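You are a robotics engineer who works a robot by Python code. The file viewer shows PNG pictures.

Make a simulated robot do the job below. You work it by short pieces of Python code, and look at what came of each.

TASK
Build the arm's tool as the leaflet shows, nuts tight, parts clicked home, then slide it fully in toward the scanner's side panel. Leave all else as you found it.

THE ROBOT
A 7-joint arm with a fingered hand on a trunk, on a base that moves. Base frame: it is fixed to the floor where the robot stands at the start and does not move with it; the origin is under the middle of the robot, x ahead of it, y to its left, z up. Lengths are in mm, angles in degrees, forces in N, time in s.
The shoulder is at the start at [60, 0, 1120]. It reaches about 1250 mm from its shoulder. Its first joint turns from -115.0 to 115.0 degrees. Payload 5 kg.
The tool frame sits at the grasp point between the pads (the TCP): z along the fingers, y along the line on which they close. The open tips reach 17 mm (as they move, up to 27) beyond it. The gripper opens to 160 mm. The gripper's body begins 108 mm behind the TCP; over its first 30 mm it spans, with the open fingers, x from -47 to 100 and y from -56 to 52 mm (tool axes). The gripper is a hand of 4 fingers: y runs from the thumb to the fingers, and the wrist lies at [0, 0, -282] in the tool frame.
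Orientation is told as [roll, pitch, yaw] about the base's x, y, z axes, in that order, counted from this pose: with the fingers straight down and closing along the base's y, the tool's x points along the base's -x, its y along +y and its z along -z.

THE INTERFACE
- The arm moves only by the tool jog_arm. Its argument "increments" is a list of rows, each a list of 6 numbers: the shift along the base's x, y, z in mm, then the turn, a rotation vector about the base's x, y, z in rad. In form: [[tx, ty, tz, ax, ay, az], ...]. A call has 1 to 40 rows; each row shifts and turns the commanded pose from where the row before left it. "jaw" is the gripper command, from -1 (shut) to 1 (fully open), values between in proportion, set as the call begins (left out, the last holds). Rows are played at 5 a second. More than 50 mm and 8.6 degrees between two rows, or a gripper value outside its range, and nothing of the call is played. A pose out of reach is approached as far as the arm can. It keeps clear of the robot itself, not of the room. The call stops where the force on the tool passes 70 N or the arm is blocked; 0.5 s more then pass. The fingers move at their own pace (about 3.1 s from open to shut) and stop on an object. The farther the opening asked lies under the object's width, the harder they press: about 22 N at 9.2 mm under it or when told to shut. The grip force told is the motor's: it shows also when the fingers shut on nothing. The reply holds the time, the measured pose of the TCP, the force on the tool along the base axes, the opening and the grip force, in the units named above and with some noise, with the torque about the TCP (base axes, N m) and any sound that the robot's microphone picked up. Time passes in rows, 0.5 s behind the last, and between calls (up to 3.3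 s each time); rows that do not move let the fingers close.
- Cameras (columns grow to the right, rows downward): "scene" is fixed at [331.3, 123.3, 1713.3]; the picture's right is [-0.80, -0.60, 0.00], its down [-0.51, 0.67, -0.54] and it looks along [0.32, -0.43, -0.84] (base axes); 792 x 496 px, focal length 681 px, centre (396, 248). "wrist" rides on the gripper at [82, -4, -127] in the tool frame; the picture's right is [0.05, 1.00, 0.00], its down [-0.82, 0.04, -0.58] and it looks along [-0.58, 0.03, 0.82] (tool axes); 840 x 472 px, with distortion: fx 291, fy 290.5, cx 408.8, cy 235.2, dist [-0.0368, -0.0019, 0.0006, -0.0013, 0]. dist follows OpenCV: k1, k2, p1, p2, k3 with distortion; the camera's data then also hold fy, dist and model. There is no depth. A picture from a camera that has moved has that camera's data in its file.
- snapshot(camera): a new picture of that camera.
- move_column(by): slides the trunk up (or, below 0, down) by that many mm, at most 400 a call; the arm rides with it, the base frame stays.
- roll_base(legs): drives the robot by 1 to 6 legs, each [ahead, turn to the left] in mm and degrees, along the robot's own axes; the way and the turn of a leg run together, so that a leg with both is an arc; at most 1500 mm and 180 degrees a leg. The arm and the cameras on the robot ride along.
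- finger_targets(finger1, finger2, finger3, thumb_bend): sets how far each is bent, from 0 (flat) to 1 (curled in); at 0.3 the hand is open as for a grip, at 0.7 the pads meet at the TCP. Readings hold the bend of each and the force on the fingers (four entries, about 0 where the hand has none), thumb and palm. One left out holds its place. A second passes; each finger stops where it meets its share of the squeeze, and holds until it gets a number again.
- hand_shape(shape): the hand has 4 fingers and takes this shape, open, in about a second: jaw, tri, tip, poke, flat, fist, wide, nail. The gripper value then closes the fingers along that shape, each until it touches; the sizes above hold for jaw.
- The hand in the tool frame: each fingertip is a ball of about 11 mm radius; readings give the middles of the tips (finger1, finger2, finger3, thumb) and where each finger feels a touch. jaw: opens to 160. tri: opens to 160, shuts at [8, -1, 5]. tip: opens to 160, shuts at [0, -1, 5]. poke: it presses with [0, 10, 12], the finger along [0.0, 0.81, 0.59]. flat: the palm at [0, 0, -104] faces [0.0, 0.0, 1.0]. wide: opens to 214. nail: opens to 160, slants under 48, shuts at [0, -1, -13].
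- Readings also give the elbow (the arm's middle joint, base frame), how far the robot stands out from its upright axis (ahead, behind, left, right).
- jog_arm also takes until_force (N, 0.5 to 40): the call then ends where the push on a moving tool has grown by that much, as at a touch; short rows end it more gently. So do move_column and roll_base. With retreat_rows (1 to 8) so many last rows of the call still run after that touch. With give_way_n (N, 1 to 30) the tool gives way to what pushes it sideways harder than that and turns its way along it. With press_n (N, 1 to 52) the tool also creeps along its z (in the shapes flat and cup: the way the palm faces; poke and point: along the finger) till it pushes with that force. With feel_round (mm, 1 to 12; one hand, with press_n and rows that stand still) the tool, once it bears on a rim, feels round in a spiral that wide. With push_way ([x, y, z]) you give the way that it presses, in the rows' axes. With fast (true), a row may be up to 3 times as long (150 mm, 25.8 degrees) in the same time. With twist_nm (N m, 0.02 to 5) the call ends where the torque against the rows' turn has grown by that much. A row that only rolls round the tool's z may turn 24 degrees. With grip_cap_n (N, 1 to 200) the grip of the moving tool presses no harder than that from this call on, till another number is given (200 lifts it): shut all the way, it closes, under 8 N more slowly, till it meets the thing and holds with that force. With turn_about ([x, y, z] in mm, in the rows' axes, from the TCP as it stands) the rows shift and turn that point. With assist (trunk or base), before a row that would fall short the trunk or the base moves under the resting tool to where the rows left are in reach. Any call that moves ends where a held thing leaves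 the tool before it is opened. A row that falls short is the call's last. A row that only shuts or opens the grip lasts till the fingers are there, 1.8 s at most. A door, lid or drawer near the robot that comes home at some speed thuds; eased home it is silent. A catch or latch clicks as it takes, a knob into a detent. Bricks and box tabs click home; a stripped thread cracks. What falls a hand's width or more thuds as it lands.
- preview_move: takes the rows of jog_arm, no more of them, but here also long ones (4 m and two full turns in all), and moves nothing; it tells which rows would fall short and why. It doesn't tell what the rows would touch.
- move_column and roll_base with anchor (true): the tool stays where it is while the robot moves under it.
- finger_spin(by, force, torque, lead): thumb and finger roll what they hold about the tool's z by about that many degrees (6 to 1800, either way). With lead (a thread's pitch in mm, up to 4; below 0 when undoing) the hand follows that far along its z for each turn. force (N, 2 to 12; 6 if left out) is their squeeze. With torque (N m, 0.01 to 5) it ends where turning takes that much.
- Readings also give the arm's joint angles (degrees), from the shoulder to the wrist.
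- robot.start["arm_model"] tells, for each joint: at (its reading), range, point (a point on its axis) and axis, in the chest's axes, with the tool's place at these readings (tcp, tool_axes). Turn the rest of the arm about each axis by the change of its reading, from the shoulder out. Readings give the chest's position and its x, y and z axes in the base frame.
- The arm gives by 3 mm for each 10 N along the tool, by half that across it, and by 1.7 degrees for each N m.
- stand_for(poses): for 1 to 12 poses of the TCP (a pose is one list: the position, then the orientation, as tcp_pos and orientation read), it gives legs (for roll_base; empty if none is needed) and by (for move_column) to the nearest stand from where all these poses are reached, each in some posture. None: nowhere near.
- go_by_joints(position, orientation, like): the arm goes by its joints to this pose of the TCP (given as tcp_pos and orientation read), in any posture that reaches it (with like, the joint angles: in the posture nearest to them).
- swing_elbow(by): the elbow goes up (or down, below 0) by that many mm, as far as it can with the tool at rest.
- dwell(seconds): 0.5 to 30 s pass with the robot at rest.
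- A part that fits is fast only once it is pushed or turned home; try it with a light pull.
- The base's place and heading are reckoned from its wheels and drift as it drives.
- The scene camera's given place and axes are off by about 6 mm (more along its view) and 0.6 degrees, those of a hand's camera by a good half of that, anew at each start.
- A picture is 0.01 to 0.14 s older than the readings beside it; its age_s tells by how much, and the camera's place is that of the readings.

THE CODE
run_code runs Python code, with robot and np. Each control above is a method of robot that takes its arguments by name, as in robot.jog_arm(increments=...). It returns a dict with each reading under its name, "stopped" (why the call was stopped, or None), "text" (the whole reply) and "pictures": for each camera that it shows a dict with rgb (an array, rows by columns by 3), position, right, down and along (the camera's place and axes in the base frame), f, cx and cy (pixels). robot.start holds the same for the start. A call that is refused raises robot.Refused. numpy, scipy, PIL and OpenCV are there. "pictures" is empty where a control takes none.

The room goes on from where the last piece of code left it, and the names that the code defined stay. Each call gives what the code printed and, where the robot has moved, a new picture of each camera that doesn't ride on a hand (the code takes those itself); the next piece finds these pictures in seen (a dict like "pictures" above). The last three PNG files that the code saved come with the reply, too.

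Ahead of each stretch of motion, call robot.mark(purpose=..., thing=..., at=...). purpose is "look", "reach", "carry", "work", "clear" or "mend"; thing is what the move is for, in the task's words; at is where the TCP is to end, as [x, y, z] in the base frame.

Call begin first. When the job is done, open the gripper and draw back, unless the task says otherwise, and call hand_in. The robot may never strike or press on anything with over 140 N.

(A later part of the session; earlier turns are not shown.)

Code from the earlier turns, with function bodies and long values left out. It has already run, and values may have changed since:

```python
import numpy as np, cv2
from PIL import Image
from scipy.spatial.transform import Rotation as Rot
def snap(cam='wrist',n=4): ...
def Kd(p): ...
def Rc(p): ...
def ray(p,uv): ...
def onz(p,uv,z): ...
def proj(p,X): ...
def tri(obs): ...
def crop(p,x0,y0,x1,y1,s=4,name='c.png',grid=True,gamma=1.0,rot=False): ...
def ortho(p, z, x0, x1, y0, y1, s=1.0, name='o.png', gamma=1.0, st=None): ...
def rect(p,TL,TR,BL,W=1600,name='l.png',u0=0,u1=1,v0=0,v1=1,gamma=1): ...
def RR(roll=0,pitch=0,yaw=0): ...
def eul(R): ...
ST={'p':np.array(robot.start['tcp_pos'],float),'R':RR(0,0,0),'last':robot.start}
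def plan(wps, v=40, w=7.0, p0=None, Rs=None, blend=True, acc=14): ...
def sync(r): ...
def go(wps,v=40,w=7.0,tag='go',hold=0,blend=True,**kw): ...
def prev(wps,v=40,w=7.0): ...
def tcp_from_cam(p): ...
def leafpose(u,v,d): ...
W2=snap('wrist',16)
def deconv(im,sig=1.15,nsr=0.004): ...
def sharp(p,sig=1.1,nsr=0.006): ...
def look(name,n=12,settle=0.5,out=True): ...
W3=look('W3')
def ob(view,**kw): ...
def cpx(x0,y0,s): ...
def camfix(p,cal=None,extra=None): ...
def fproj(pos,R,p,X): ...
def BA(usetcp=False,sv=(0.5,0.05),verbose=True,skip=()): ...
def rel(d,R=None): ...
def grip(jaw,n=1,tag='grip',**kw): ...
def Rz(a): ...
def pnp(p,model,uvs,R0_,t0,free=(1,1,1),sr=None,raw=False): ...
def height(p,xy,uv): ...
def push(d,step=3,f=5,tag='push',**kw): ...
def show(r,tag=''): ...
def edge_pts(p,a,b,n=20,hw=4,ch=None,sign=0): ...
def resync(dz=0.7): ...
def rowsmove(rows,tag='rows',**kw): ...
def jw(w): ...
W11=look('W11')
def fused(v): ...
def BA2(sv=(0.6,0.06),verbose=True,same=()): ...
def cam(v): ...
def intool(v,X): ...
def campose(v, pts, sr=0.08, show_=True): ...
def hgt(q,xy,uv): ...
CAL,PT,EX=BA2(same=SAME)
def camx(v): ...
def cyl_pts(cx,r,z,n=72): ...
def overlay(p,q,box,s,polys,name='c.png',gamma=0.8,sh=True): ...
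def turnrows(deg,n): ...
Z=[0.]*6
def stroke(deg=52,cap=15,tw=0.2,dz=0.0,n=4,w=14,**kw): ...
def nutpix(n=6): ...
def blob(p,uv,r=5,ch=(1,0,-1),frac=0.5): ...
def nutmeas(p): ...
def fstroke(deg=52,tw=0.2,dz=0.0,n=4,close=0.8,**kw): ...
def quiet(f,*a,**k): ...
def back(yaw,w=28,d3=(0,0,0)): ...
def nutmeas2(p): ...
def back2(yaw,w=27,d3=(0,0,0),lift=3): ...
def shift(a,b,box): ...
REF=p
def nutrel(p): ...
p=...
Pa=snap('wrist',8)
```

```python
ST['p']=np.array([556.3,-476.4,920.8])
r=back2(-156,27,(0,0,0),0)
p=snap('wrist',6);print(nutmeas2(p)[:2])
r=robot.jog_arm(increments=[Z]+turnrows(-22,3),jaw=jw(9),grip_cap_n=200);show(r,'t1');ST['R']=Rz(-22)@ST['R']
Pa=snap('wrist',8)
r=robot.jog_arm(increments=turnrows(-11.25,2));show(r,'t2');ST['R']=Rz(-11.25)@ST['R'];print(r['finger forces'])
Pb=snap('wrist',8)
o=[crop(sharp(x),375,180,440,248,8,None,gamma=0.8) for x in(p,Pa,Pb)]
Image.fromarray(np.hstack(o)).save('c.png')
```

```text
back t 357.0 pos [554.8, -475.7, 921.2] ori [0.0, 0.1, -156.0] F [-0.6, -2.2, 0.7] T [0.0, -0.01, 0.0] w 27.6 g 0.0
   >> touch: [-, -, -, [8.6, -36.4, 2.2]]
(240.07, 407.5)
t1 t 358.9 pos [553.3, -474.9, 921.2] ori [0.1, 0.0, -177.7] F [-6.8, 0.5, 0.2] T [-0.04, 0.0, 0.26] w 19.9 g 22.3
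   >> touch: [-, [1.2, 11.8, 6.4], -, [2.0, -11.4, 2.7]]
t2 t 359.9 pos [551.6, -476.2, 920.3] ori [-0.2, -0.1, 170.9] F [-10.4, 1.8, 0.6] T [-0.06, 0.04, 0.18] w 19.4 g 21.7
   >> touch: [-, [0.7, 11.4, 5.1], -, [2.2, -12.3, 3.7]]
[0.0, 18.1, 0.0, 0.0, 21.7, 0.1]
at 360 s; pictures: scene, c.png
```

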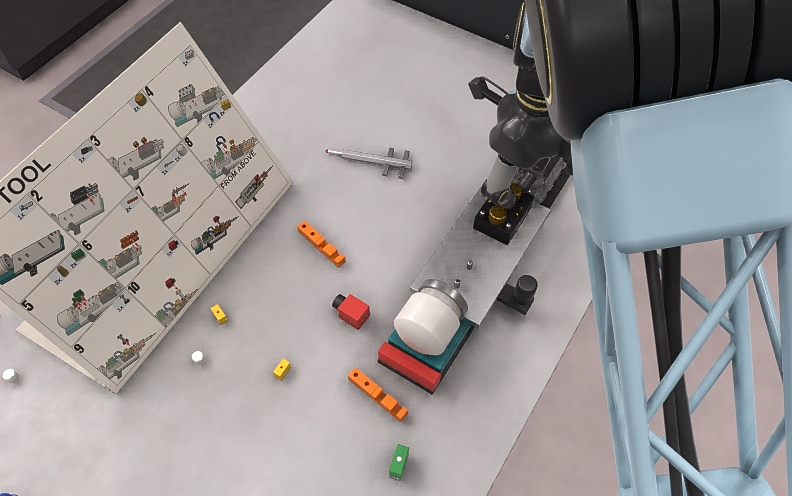

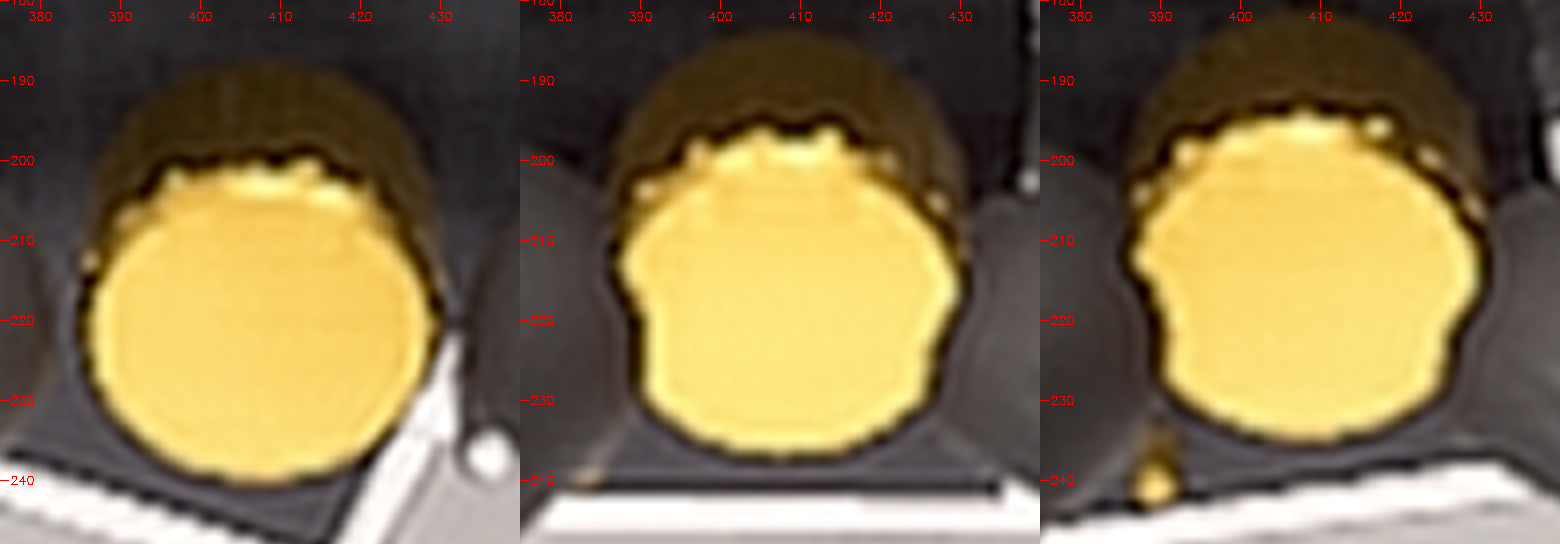

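```python
robot.mark(purpose='clear',thing='front brass nut',at=[556,-440,990])
r=robot.jog_arm(increments=[Z],jaw=jw(28));show(r,'open')
r=go([rel([0,0,25]),((556,-440,990),RR(0,0,195))],v=30)
r=robot.hand_shape(shape='jaw');show(r,'shape')
W27=look('W27',settle=0,out=False)
crop(sharp(W11),350,305,430,385,11,'c.png')
crop(sharp(W3),555,75,640,155,11,'c2.png')
crop(sharp(W2),255,60,400,130,11,'c3.png',rot=True,grid=False)
```

```text
open t 362.6 pos [548.5, -477.7, 920.0] ori [-0.1, -0.1, 171.0] F [-1.4, -4.9, -0.4] T [-0.01, 0.02, 0.03] w 27.1 g 0.0
   >> mean force: [-0.83, -1.7, 0.39] | touch: [-, -, -, [0.0, -26.9, 2.0]]
go t 364.3 pos [555.9, -439.3, 990.9] ori [-0.1, -0.1, -165.3] F [0.0, 0.2, 0.9] T [0.03, 0.01, -0.01] w 27.3 g 0.1
   err [-0.1  0.7  0.9] q [28.4, 25.9, -21.9, 108.8, 12.7, 47.7, 18.3]
shape t 365.2 pos [555.7, -439.3, 991.0] ori [-0.1, -0.1, -165.3] F [0.0, 0.3, 0.0] T [0.01, -0.02, 0.01] w 159.2 g 0.0
W27 tcp [555.7, -439.3, 991.0] [-0.1, -0.1, -165.3] camtcp [ 556.36 -441.87  990.21] [  -0.03    0.03 -165.31] w 159.2 F [0.0, 0.3, 0.0]
at 365 s; pictures: scene, c.png, c2.png, c3.png
```

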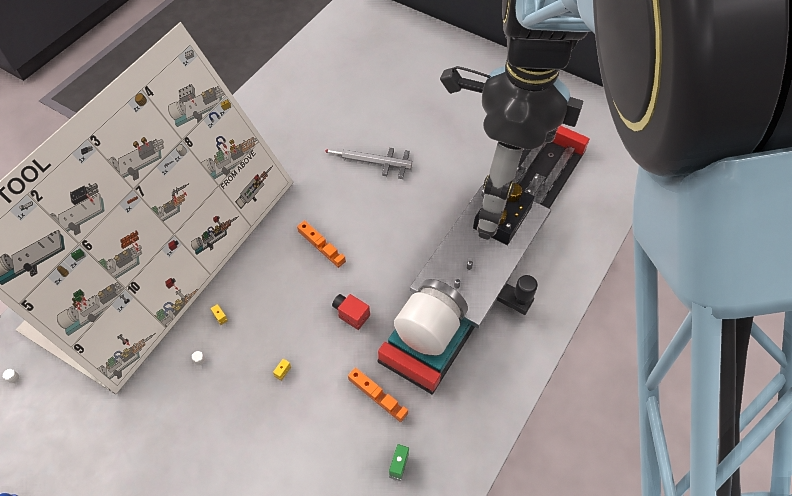

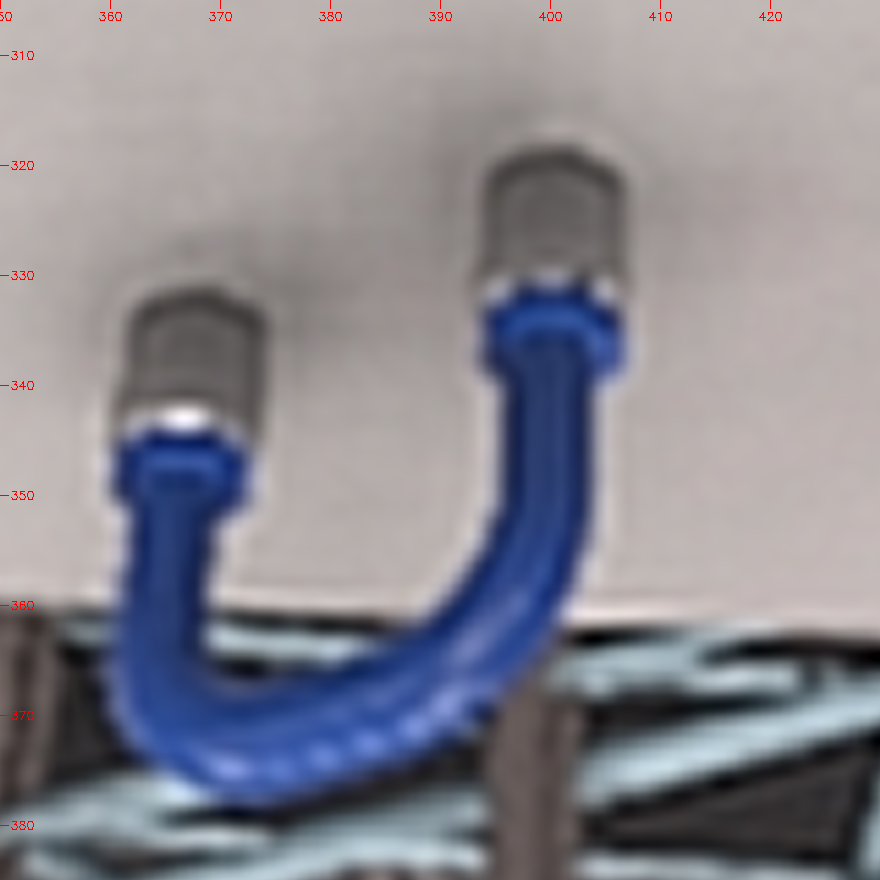

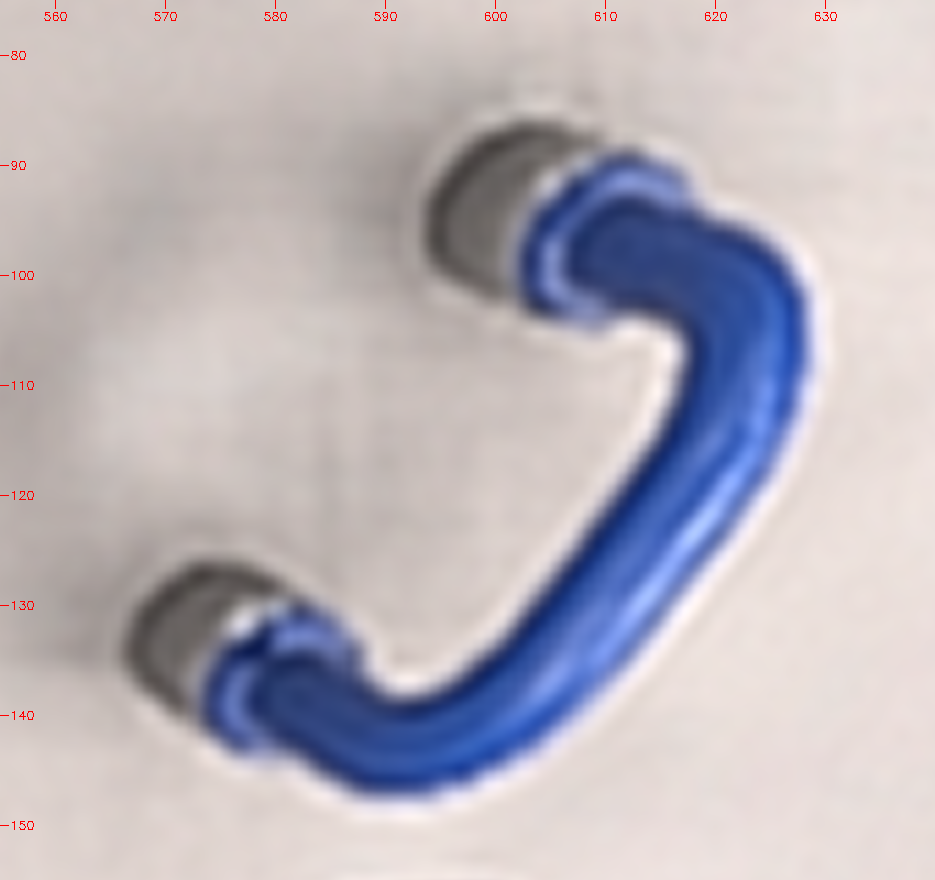

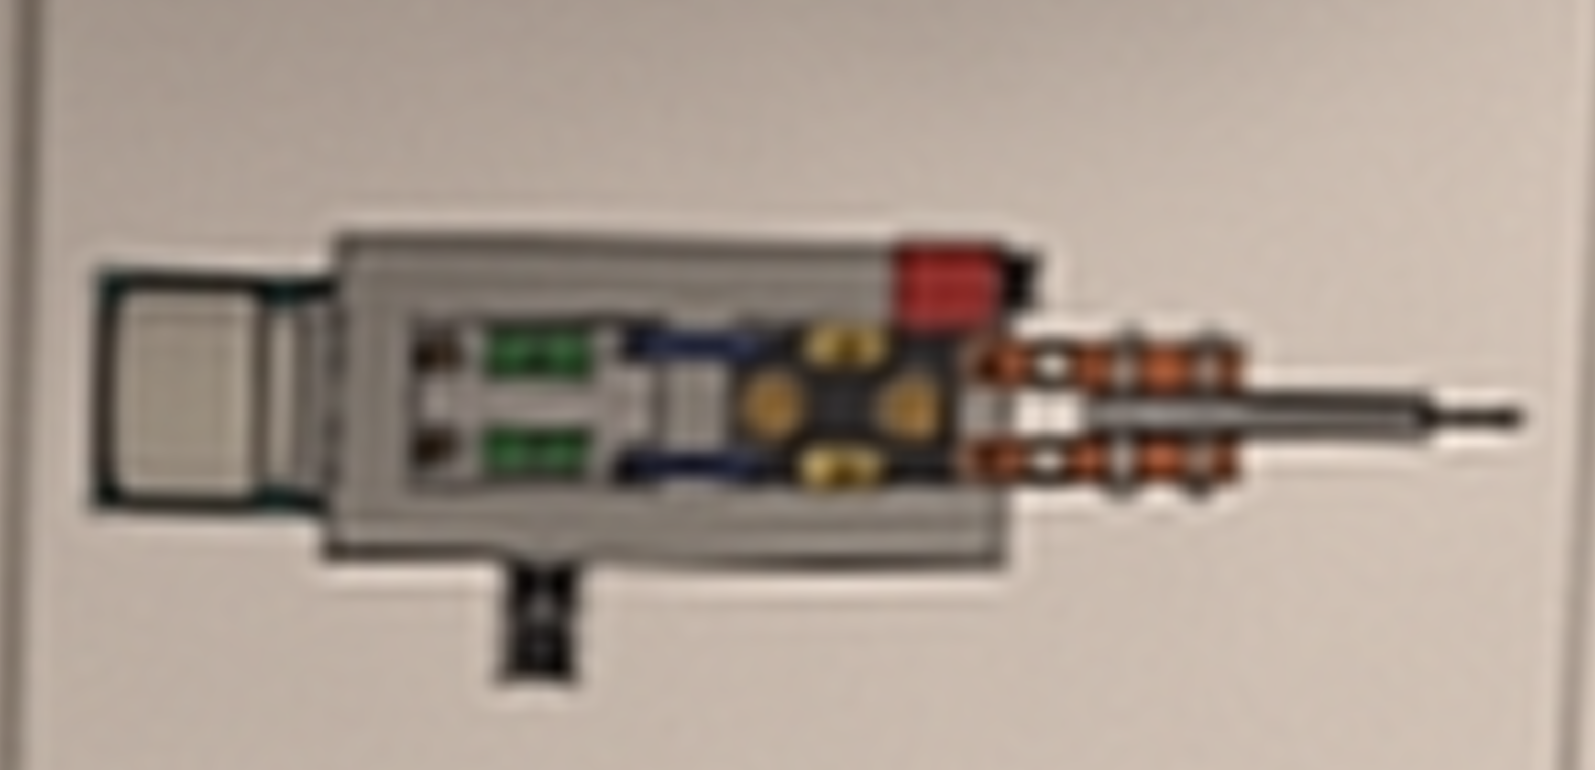

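```python
ZT=820.9
q=cam('W11');a=onz(q,(367.7,331.0),ZT);b=onz(q,(400.5,318.3),ZT);print(a,b,np.linalg.norm(a-b))
q3=cam('W3');a=onz(q3,(602.0,94.0),ZT);b=onz(q3,(574.0,133.4),ZT);print(a,b,np.linalg.norm(a-b))
c=cpx(340,265,7.5);q4=cam('W4')
for k,u11,u4 in[('h1',(366.3,347.7),c(556,888)),('h2',(400.2,335),c(766,838))]:
    print(k,tri([(q,u11),(q4,u4)]))
a=onz(q4,c(558,789),ZT);b=onz(q4,c(761,736),ZT);print(a,b,np.linalg.norm(a-b))
# assembly frame
HD=np.degrees(np.arctan2(*(PT['Ast1']-PT['dow2t'])[1::-1]));AO=np.r_[(PT['Ast1'][:2]+PT['Ast2'][:2])/2,872.95];print(HD,AO)
def toA(X): return (np.array(X)-AO)@Rz(HD)
def frA(X): return np.array(X,float)@Rz(HD).T+AO
for k in PT:
    if (k[0] in 'Acsdp' and not k.startswith(('po','cap','scr'))): print(k,toA(PT[k]),end='; ')
mo=np.mean([PT[k] for k in('mc1','mc2','mc3','mc4')],0);v=PT['mc3']+PT['mc4']-PT['mc1']-PT['mc2'];mh=np.degrees(np.arctan2(v[1],v[0]));print('\n',mo,mh)
for k in PT:
    if k[0]=='m': print(k,(PT[k]-mo)@Rz(mh),end='; ')
```

```text
[402.13  35.28 820.9 ] [427.18   4.4  820.9 ] 39.77179324386288
[827.99 283.29 820.9 ] [821.46 243.24 820.9 ] 40.57883611608685
h1 (array([390.88,  34.67, 832.8 ]), [0.09, 0.09])
h2 (array([416.88,   3.16, 832.87]), [0.1, 0.1])
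[403.12  37.18 820.9 ] [428.5    6.68 820.9 ] 39.68112324438617
-85.39903500912628 [ 554.83 -452.55  872.95]
cNR [ 55.01 -54.83  -0.16]; cFR [54.81 55.54 -0.43]; cNL [-172.38  -55.26   -0.39]; stud1b [24.16 -0.19  0.04]; stud2b [-23.85  -0.09  -0.01]; dow1b [-101.     -0.17    0.11]; dow2b [-137.27   -0.15    0.19]; pA [25.22 43.84  0.25]; pB [42.1  43.96  0.45]; AsL1 [ -6.07 -22.2   34.52]; AsL2 [  7.81 -22.21  34.5 ]; AsR1 [-6.01 21.81 34.11]; AsR2 [ 8.1  21.88 34.08]; AbL [-38.23 -28.92  -0.08]; AbR [-38.39  28.13   0.14]; Ast2 [-24.04   0.07  37.66]; AjL [ 69.74 -16.76  35.14]; AjR [70.12 16.21 34.59]; dow2t [-136.97   -0.07   12.03]; dow1t [-101.09   -0.04   11.87]; pAt [24.81 44.08  9.85]; pBt [41.8  44.18  8.57]; Ast1 [24.04 -0.07 37.61]; AjRb [69.6  16.09 14.52]; AjLb [ 69.42 -16.65  15.41]; AjR0 [49.99 16.34 24.  ]; AjL0 [ 49.73 -16.51  24.3 ]; ApR [-30.92  20.66  37.12]; ApL [-31.01 -21.27  37.81]; AcFR [40.52 28.25 28.87]; cFL [-171.79   55.79    0.1 ]; 
 [585.66 246.1  850.17] -153.60270529438722
mc1 [-42.55 -28.69  -0.07]; mc2 [-42.76  28.69  -0.53]; ms1 [-34.46 -15.95   7.35]; ms2 [-34.15  15.79   7.1 ]; mv1 [-11.4  -15.97   6.42]; mb2 [-42.53  28.83 -29.1 ]; mc3 [42.8  28.77  0.14]; mc4 [ 42.51 -28.77   0.46]; mh1 [ 32.74 -21.19   8.32]; mh2 [32.83 20.58  8.52]; mv4 [10.74 15.88  6.36]; mv2 [ 10.66 -16.     6.25]; mv3 [-10.99  15.89   6.11];
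at 365 s; pictures: none, as the robot has not moved
```

```python
K=tri([(cam('W10'),(262,75)),(cam('W25'),(200.5,187)),(cam('S0'),(526.5,283.5))]);print(K,toA(K[0]))
F=tri([(cam('W13'),(160,164.3)),(cam('W15'),(387.5,372))]);print(F,toA(F[0]))
robot.mark(purpose='reach',thing='grey manifold (step 4)',at=[585.7,245,848])
wp=[((570,-150,1000),RR(0,0,200)),((585.7-0.6,246.1-1.3,905),RR(0,0,-153.6))]
prev(wp)
r=go(wp,jaw=jw(86))
W28=look('W28')
crop(sharp(W28),330,90,500,270,8,'c.png',gamma=1.3)
```

```text
(array([ 461.27, -360.47,  900.71]), [1.81, 1.53, 0.92]) [-99.29 -85.88  27.76]
(array([ 552.88, -278.28,  921.88]), [0.77, 0.77]) [-173.86   12.04   48.93]
20 every row is in reach
fingertips at the last pose, as now bent (base frame): [[652.0, 177.0, 899.0], [623.0, 168.0, 897.0], [599.0, 149.0, 899.0], [545.0, 325.0, 900.0]]
go t 369.9 pos [584.3, 246.0, 904.3] ori [-0.3, -0.2, -153.4] F [-1.1, -0.3, -0.5] T [-0.01, -0.01, -0.01] w 85.2 g 0.1
   err [-0.8  1.2 -0.7] q [-32.0, 24.1, -4.4, 124.7, 4.0, 31.5, 88.0]
W28 tcp [584.1, 245.8, 904.3] [-0.3, -0.2, -153.4] camtcp [584.71 244.58 904.64] [  -0.28   -0.29 -153.54] w 85.2 F [0.6, -0.3, 0.3]
at 370 s; pictures: scene, w.png, c.png
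```

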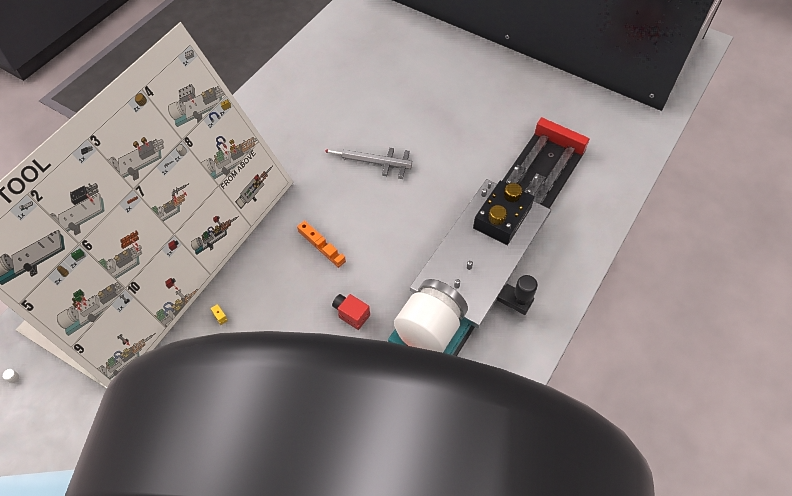

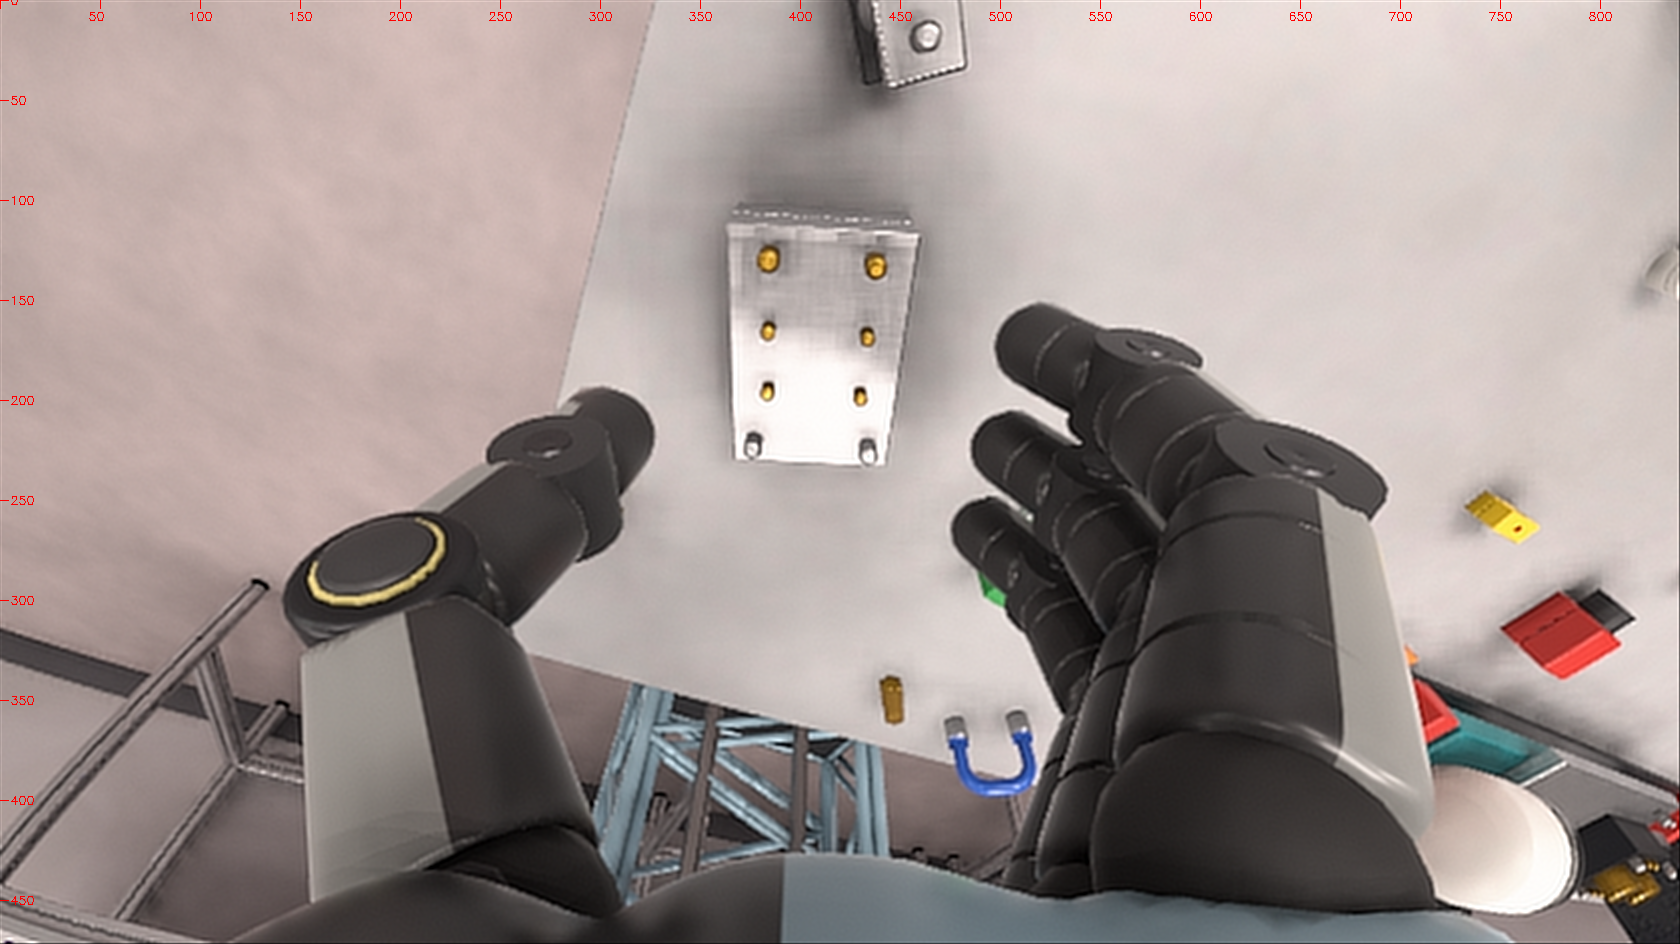

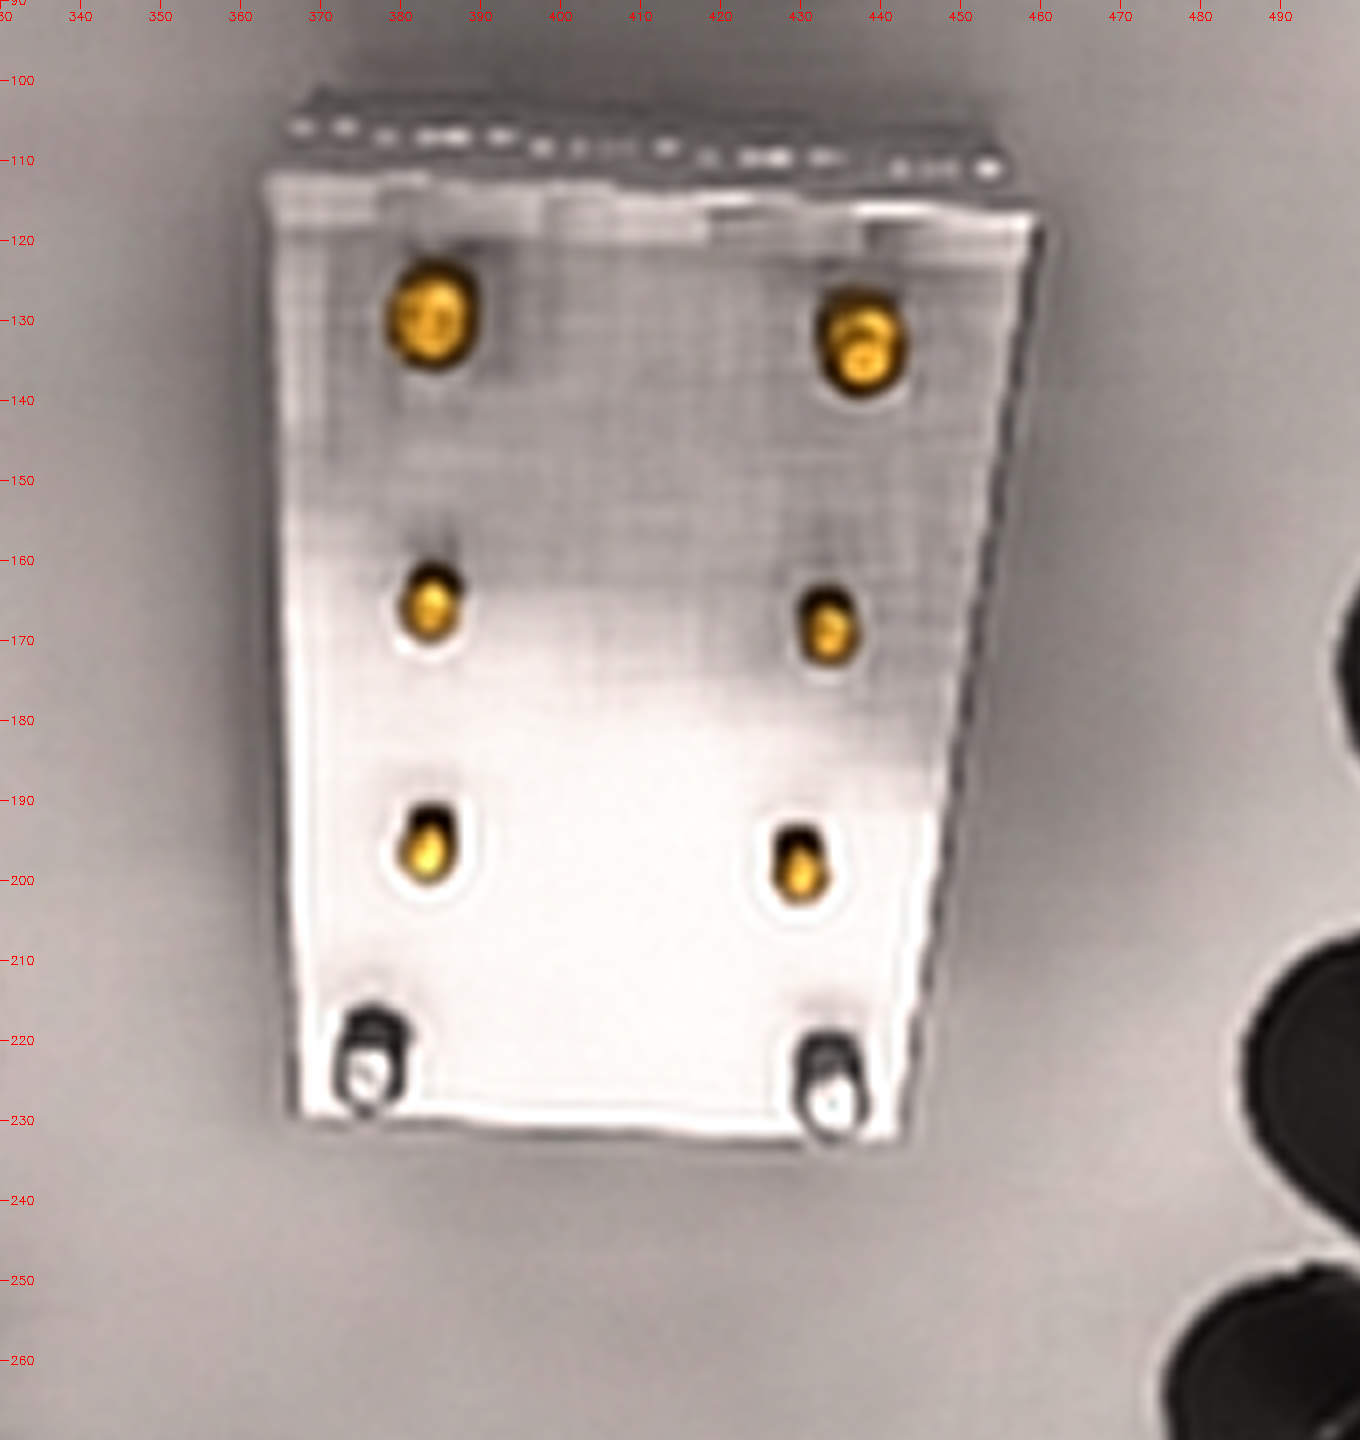

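```python
MM=dict(cRL=(-42.7,-28.7,0),cRR=(-42.7,28.7,0),cFL=(42.7,-28.7,0),cFR=(42.7,28.7,0),sL=(-34.3,-15.9,7.2),sR=(-34.3,15.9,7.2),v1L=(-11,-15.95,6.3),v1R=(-11,15.95,6.3),v2L=(11,-15.95,6.3),v2R=(11,15.95,6.3),hL=(32.8,-20.9,8.4),hR=(32.8,20.9,8.4))
c=cpx(330,90,8)
f=dict(cRL=c(262,175),cRR=c(1040,217),cFL=c(295,1119),cFR=c(903,1143),sL=c(432,323),sR=c(864,352),v1L=c(430,609),v1R=c(830,633),v2L=c(428,853),v2R=c(801,877),hL=c(367,1076),hR=c(833,1102))
q=fused('W28')
t,R=pnp(q,[MM[k] for k in f],list(f.values()),Rz(-153.6),[585,246,850],sr=np.array([0.1,0.1,50]))
yaw=Rot.from_matrix(R).as_euler('xyz',degrees=True)[2]
tgt=t+R@np.array([-7,1.7,0]); d=tgt-q['T'];print(tgt,d,yaw,eul(q['TR']))
Rt=RR(0.2,0.2,-153.6+yaw-eul(q['TR'])[2])
r=go([rel([d[0],d[1],-22],Rt),rel([d[0],d[1],-56])],v=20)
r=grip(-1,grip_cap_n=200)
W29=look('W29',out=False)
crop(sharp(W29),320,110,500,310,7,'c.png',gamma=1.3)
```

```text
pnp t [584.82 246.18 849.74] rpy [  -0.03    0.03 -153.65] sd [0.12 0.08 0.29 0.1  0.1  0.09] rms px 0.4
[591.85 247.76 849.74] [  7.48   2.51 -54.73] -153.64651616510665 [  -0.29   -0.25 -153.49]
go t 371.8 pos [591.3, 246.0, 848.7] ori [0.0, 0.1, -154.0] F [-0.5, -0.3, 0.3] T [0.0, -0.04, 0.01] w 85.2 g 0.0
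   err [-1.28 -1.31 -0.3 ] q [-31.7, 30.2, -4.2, 124.7, 4.8, 25.1, 87.7]
grip t 373.7 pos [592.8, 246.8, 848.9] ori [0.0, 0.2, -154.0] F [-0.1, 0.4, 0.4] T [-0.03, -0.03, -0.02] w 53.7 g 21.5
   >> mean force: [0.11, 0.0, -0.07] | touch: [[29.2, 26.1, 6.3], [-0.4, 26.5, 6.0], [-30.7, 26.0, 6.6], [0.9, -31.9, 3.5]]
   tips [[30.0, 34.0, 5.6], [-0.1, 34.3, 6.2], [-30.4, 33.8, 5.7], [0.1, -42.0, 3.9]] ff [4.4, 4.4, 4.4, 0.0, 14.1, 0.1]
W29 tcp [592.9, 246.7, 848.9] [0.1, 0.2, -154.0] camtcp [593.15 244.41 848.2 ] [   0.11    0.39 -153.98] w 52.9 F [-0.3, 0.5, -0.3]
at 374 s; pictures: scene, c.png
```

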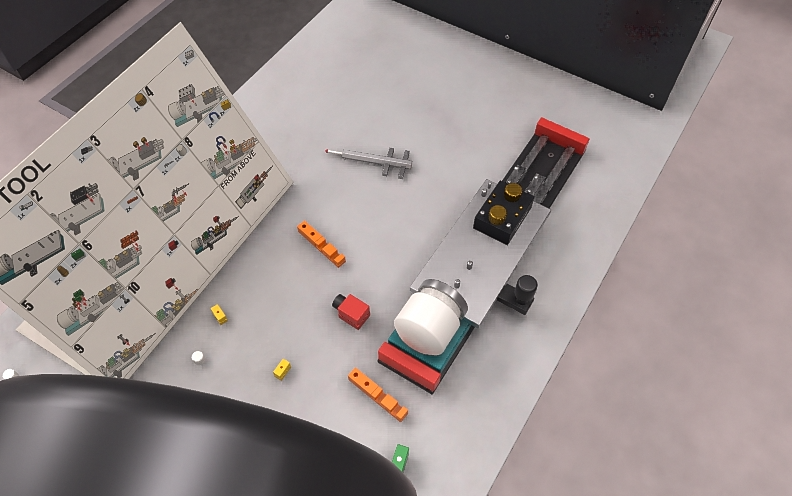

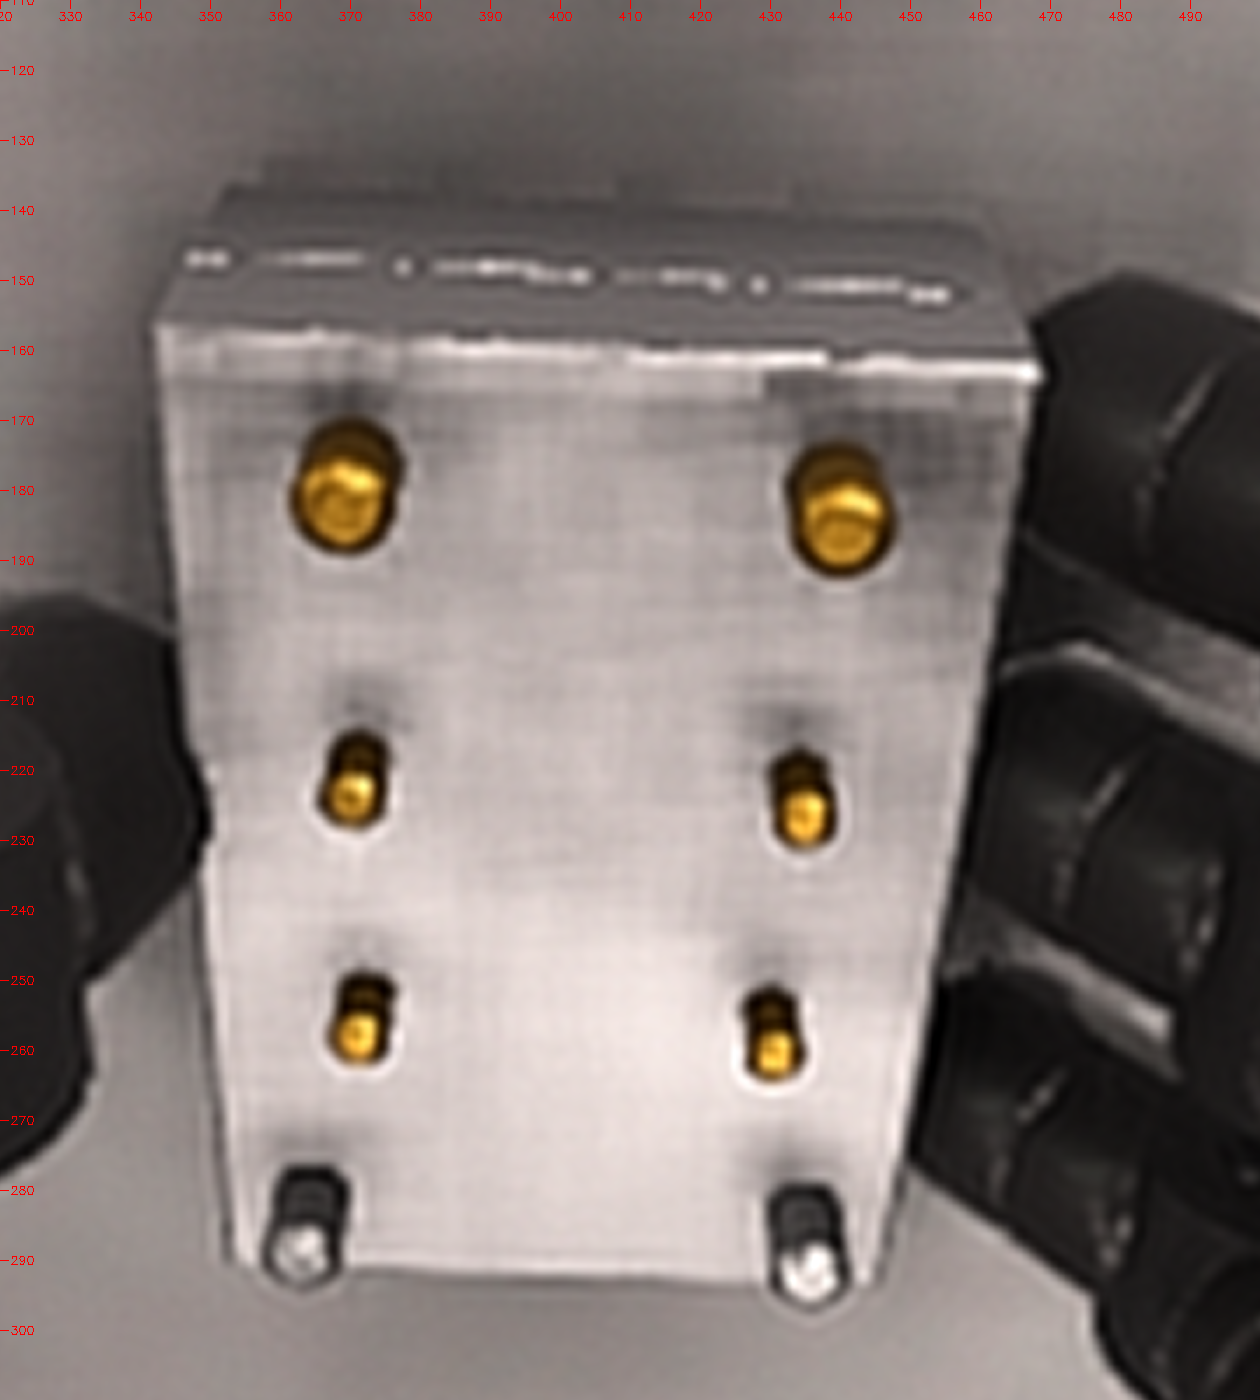

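```python
robot.mark(purpose='carry',thing='grey manifold onto the dowels',at=[548.5,-341.5,901])
hv=frA([-111.5,2.3,0]);hv[2]=928
wp=[rel([0,0,50]),((580,60,1005),RR(0,0,-135)),((552,-290,1005),RR(0,0,-90)),((hv[0],hv[1],975),RR(0,0,HD)),(hv,None)]
r=go(wp)
W30=look('W30')
crop(sharp(W30),290,10,540,350,4.6,'c.png',gamma=1.1)
```

```text
go t 379.2 pos [548.7, -341.1, 929.4] ori [0.1, -0.1, -85.6] F [-0.1, 0.9, -3.9] T [0.03, 0.0, -0.01] w 52.5 g 22.0
   >> touch: [[29.5, 27.1, 5.9], [0.1, 27.2, 5.7], [-30.5, 26.8, 5.9], [-0.1, -31.0, 4.1]]
   err [0.52 0.13 1.4 ] q [28.7, 23.7, -12.2, 121.3, 8.5, 35.7, -51.4]
W30 tcp [548.7, -339.3, 929.5] [0.1, -0.1, -85.6] camtcp [ 549.09 -340.76  929.25] [  0.14   0.08 -85.58] w 52.5 F [-0.4, 0.2, -4.1]
at 380 s; pictures: scene, w.png, c.png
```

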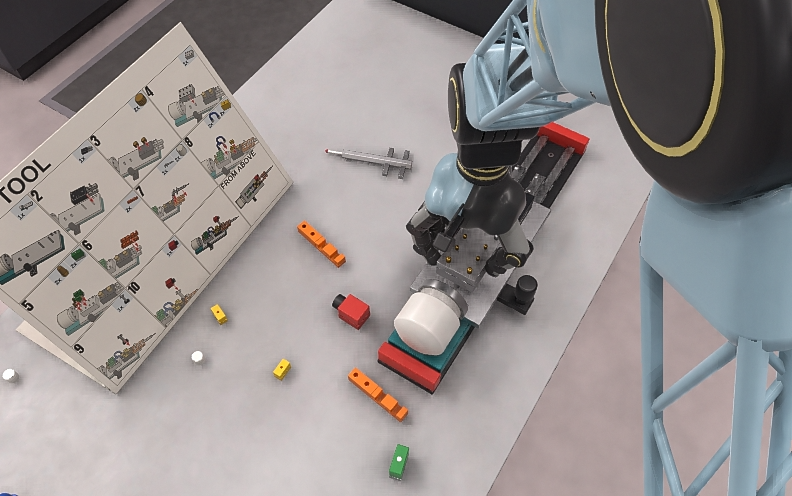

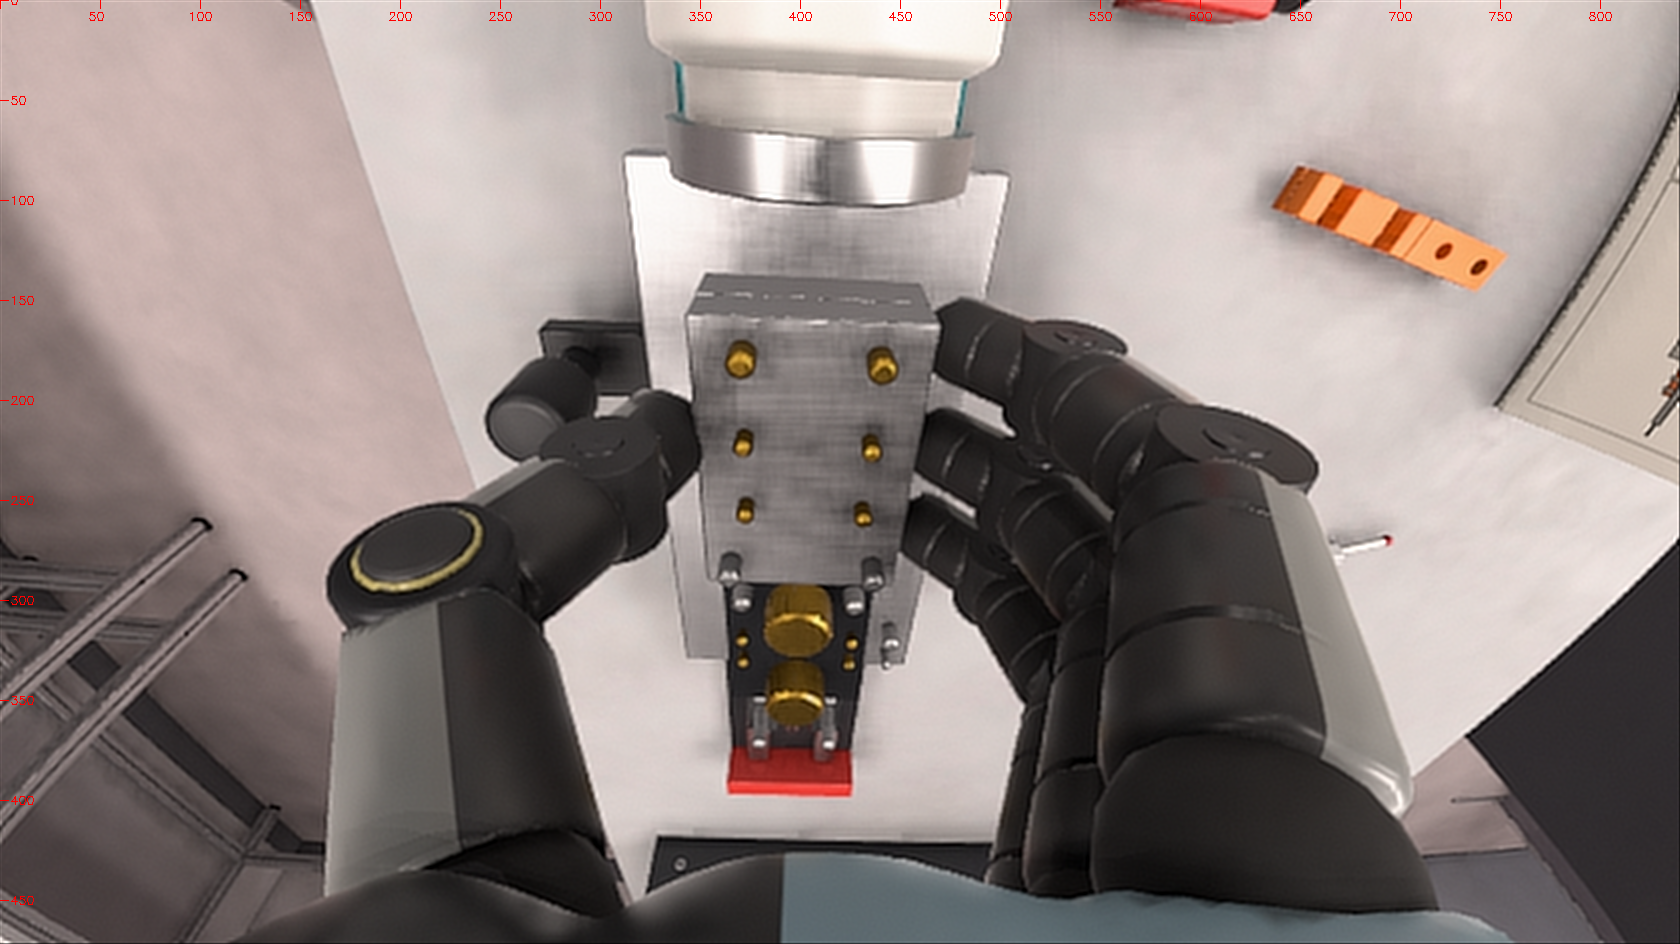

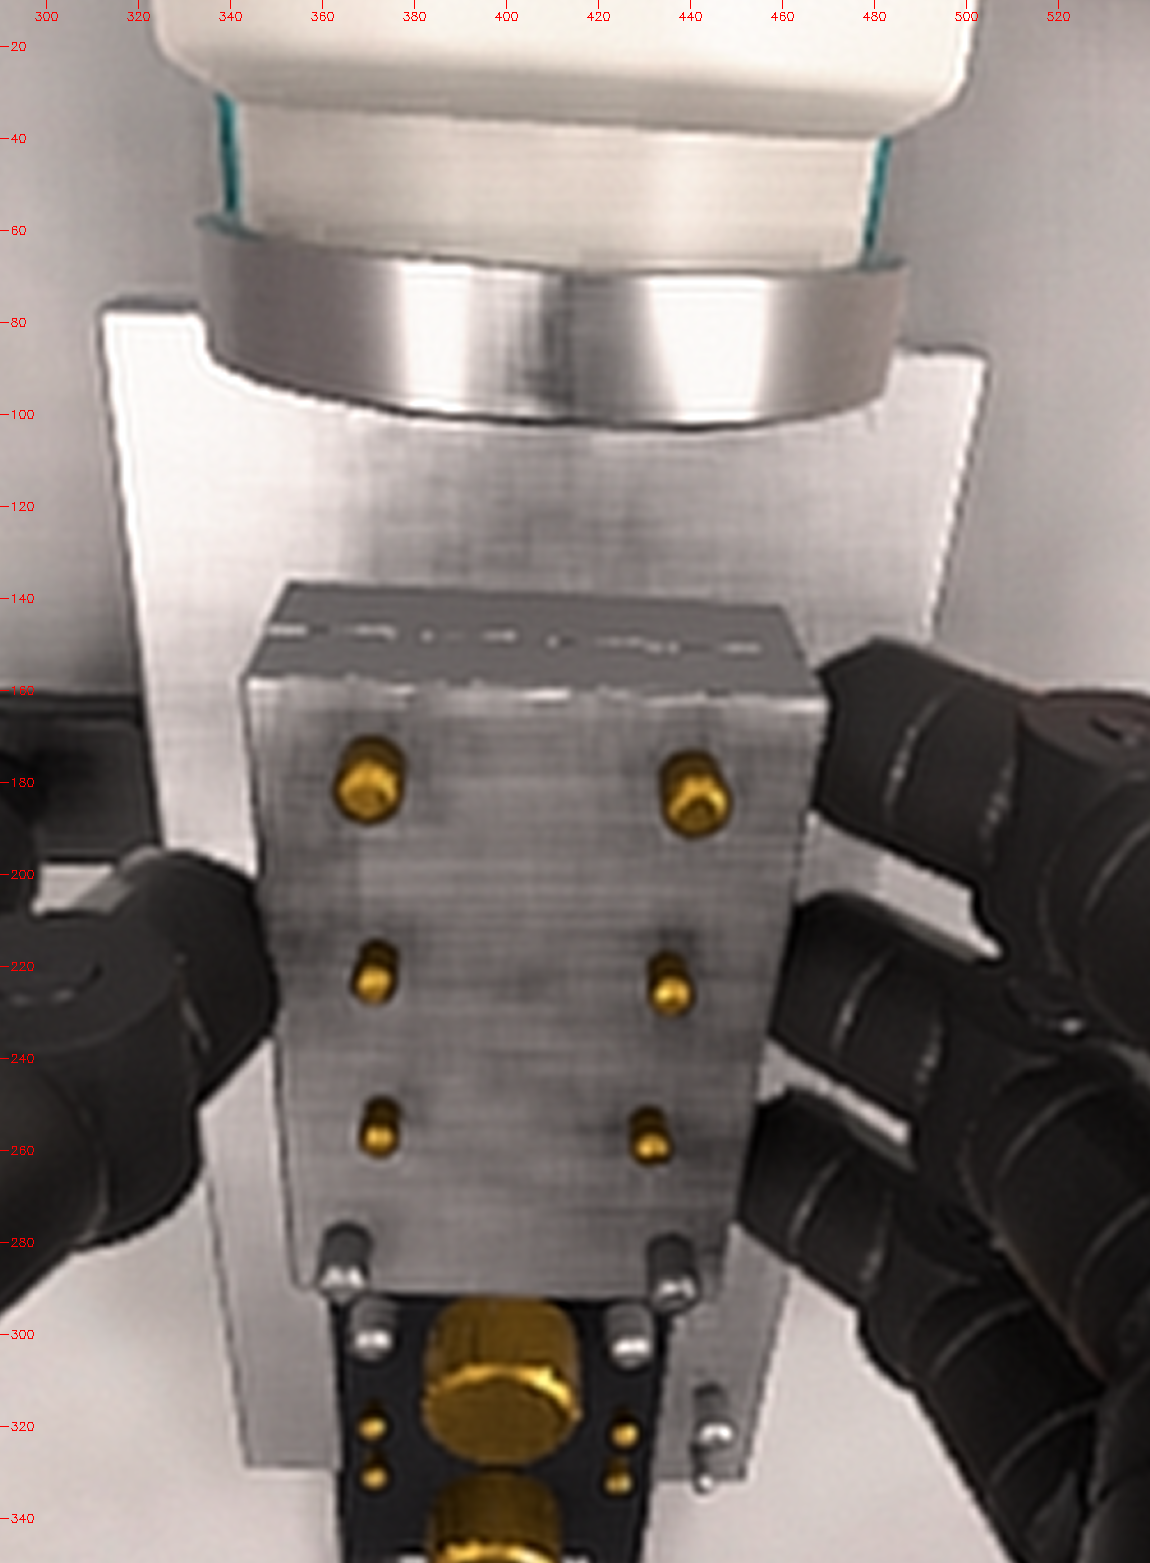

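```python
AM=dict(cRL=(-172.1,-55.4,0),cRR=(-172.1,55.5,0),cFL=(54.9,-55.2,0),cFR=(54.9,55.4,0),s1L=(-6.05,-22.15,34.3),s2L=(7.9,-22.15,34.3),s1R=(-6.05,21.85,34.3),s2R=(7.9,21.85,34.3),hL=(-31,-21.2,37.4),hR=(-31,20.8,37.4),
 pA=(25,44,9.8),pB=(41.9,44.1,8.6),jL1=(69.8,-16.65,34.9),jR1=(69.9,16.2,34.9),jL0=(49.85,-16.55,24.1),jR0=(49.85,16.3,24.1),bbRL=(-38.3,-28.8,0),bbRR=(-38.3,28.3,0))
def aposes(v,f,**k): return campose(v,[(frA(AM[a]),u) for a,u in f.items()],**k)
def rpyA(R): return Rot.from_matrix(Rz(HD).T@R).as_euler('xyz',degrees=True)
c=cpx(290,10,4.6)
q=aposes('W30',dict(cRL=c(102,311),cRR=c(989,356),cFL=c(244,1466),cFR=c(746,1479),s1L=c(373,1427),s2L=c(374,1477),s1R=c(625,1434),s2R=c(619,1482),hL=c(372,1340),hR=c(631,1346),pA=c(715,1436)))
f=dict(cRL=c(244,680),cRR=c(830,704),cFL=c(296,1289),sL=c(368,796),sR=c(697,810),v1L=c(373,983),v1R=c(671,994),v2L=c(379,1139),v2R=c(652,1147),hL=c(341,1280),hR=c(675,1289))
t,R=pnp(q,[MM[k] for k in f]+[(-42.7,-28.7,-29.2),(-42.7,28.7,-29.2)],list(f.values())+[c(289,581),c(782,605)],Rz(HD),frA([-104,0,58]),sr=np.array([0.3,0.3,50]),raw=True)
print(toA(t),rpyA(R),'holes',toA(t+R@np.array([-33,0,-29.2])),toA(t+R@np.array([3,0,-29.2])))
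```

```text
campose W30 [-0.59 -1.53 -0.91  0.06 -0.01 -0.01] T [ 548.29 -341.35  928.58] res [1.4 1.1 0.6 1.2 0.8 0.9 0.5 0.2 0.2 0.8 0.5]
 pnp t [ 546.65 -347.7   929.06] rpy [ -0.6    0.79 -85.49] sd [0.05 0.1  0.16 0.13 0.16 0.08] rms px 0.47
[-105.17    0.26   56.11] [-0.6   0.79 -0.09] holes [-138.58    0.01   27.37] [-102.58   -0.05   26.88]
at 380 s; pictures: none, as the robot has not moved
```

```python
def dA(a,b,z=0): return Rz(HD)@np.array([a,b,z],float)
def rotA(rx=0,ry=0,rz=0): return Rz(HD)@Rot.from_euler('xyz',[rx,ry,rz],degrees=True).as_matrix()@Rz(HD).T
r=go([rel(dA(1.1,-0.15,-11),rotA(0,-0.7,0.09)@ST['R'])],v=8)
r=push([0,0,-20],step=2,f=6)
W31=look('W31',settle=0,out=False)
crop(sharp(W31),290,10,540,350,4.6,'c.png',gamma=1.1)
```

```text
go t 380.5 pos [549.2, -342.2, 917.8] ori [-0.4, -0.8, -85.6] F [0.1, 0.7, -3.6] T [0.03, 0.01, 0.0] w 52.5 g 22.3
   >> touch: [[30.2, 26.4, 5.8], [0.2, 26.5, 5.4], [-30.1, 26.5, 5.8], [-0.5, -31.1, 3.9]]
   err [1.08 0.14 0.8 ] q [28.2, 24.8, -12.5, 121.6, 8.0, 34.0, -50.7]
push t 383.2 pos [548.8, -342.1, 899.4] ori [-0.1, -0.7, -85.6] F [1.3, -0.2, -1.6] T [0.03, -0.08, 0.0] w 52.7 g 22.0
   >> touch: [[30.1, 26.2, 5.9], [0.1, 25.9, 5.5], [-29.3, 26.8, 6.2], [-0.4, -31.4, 3.7]] | stopped in row 10: the force on the tool changed by as much as was asked; the commanded pose now lies on the row's line, as far along as the tool got
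W31 tcp [548.8, -342.1, 899.4] [-0.1, -0.7, -85.6] camtcp [ 549.15 -343.31  900.42] [ -0.14  -0.54 -85.6 ] w 52.7 F [1.3, -0.2, -1.6]
at 383 s; pictures: scene, c.png
```

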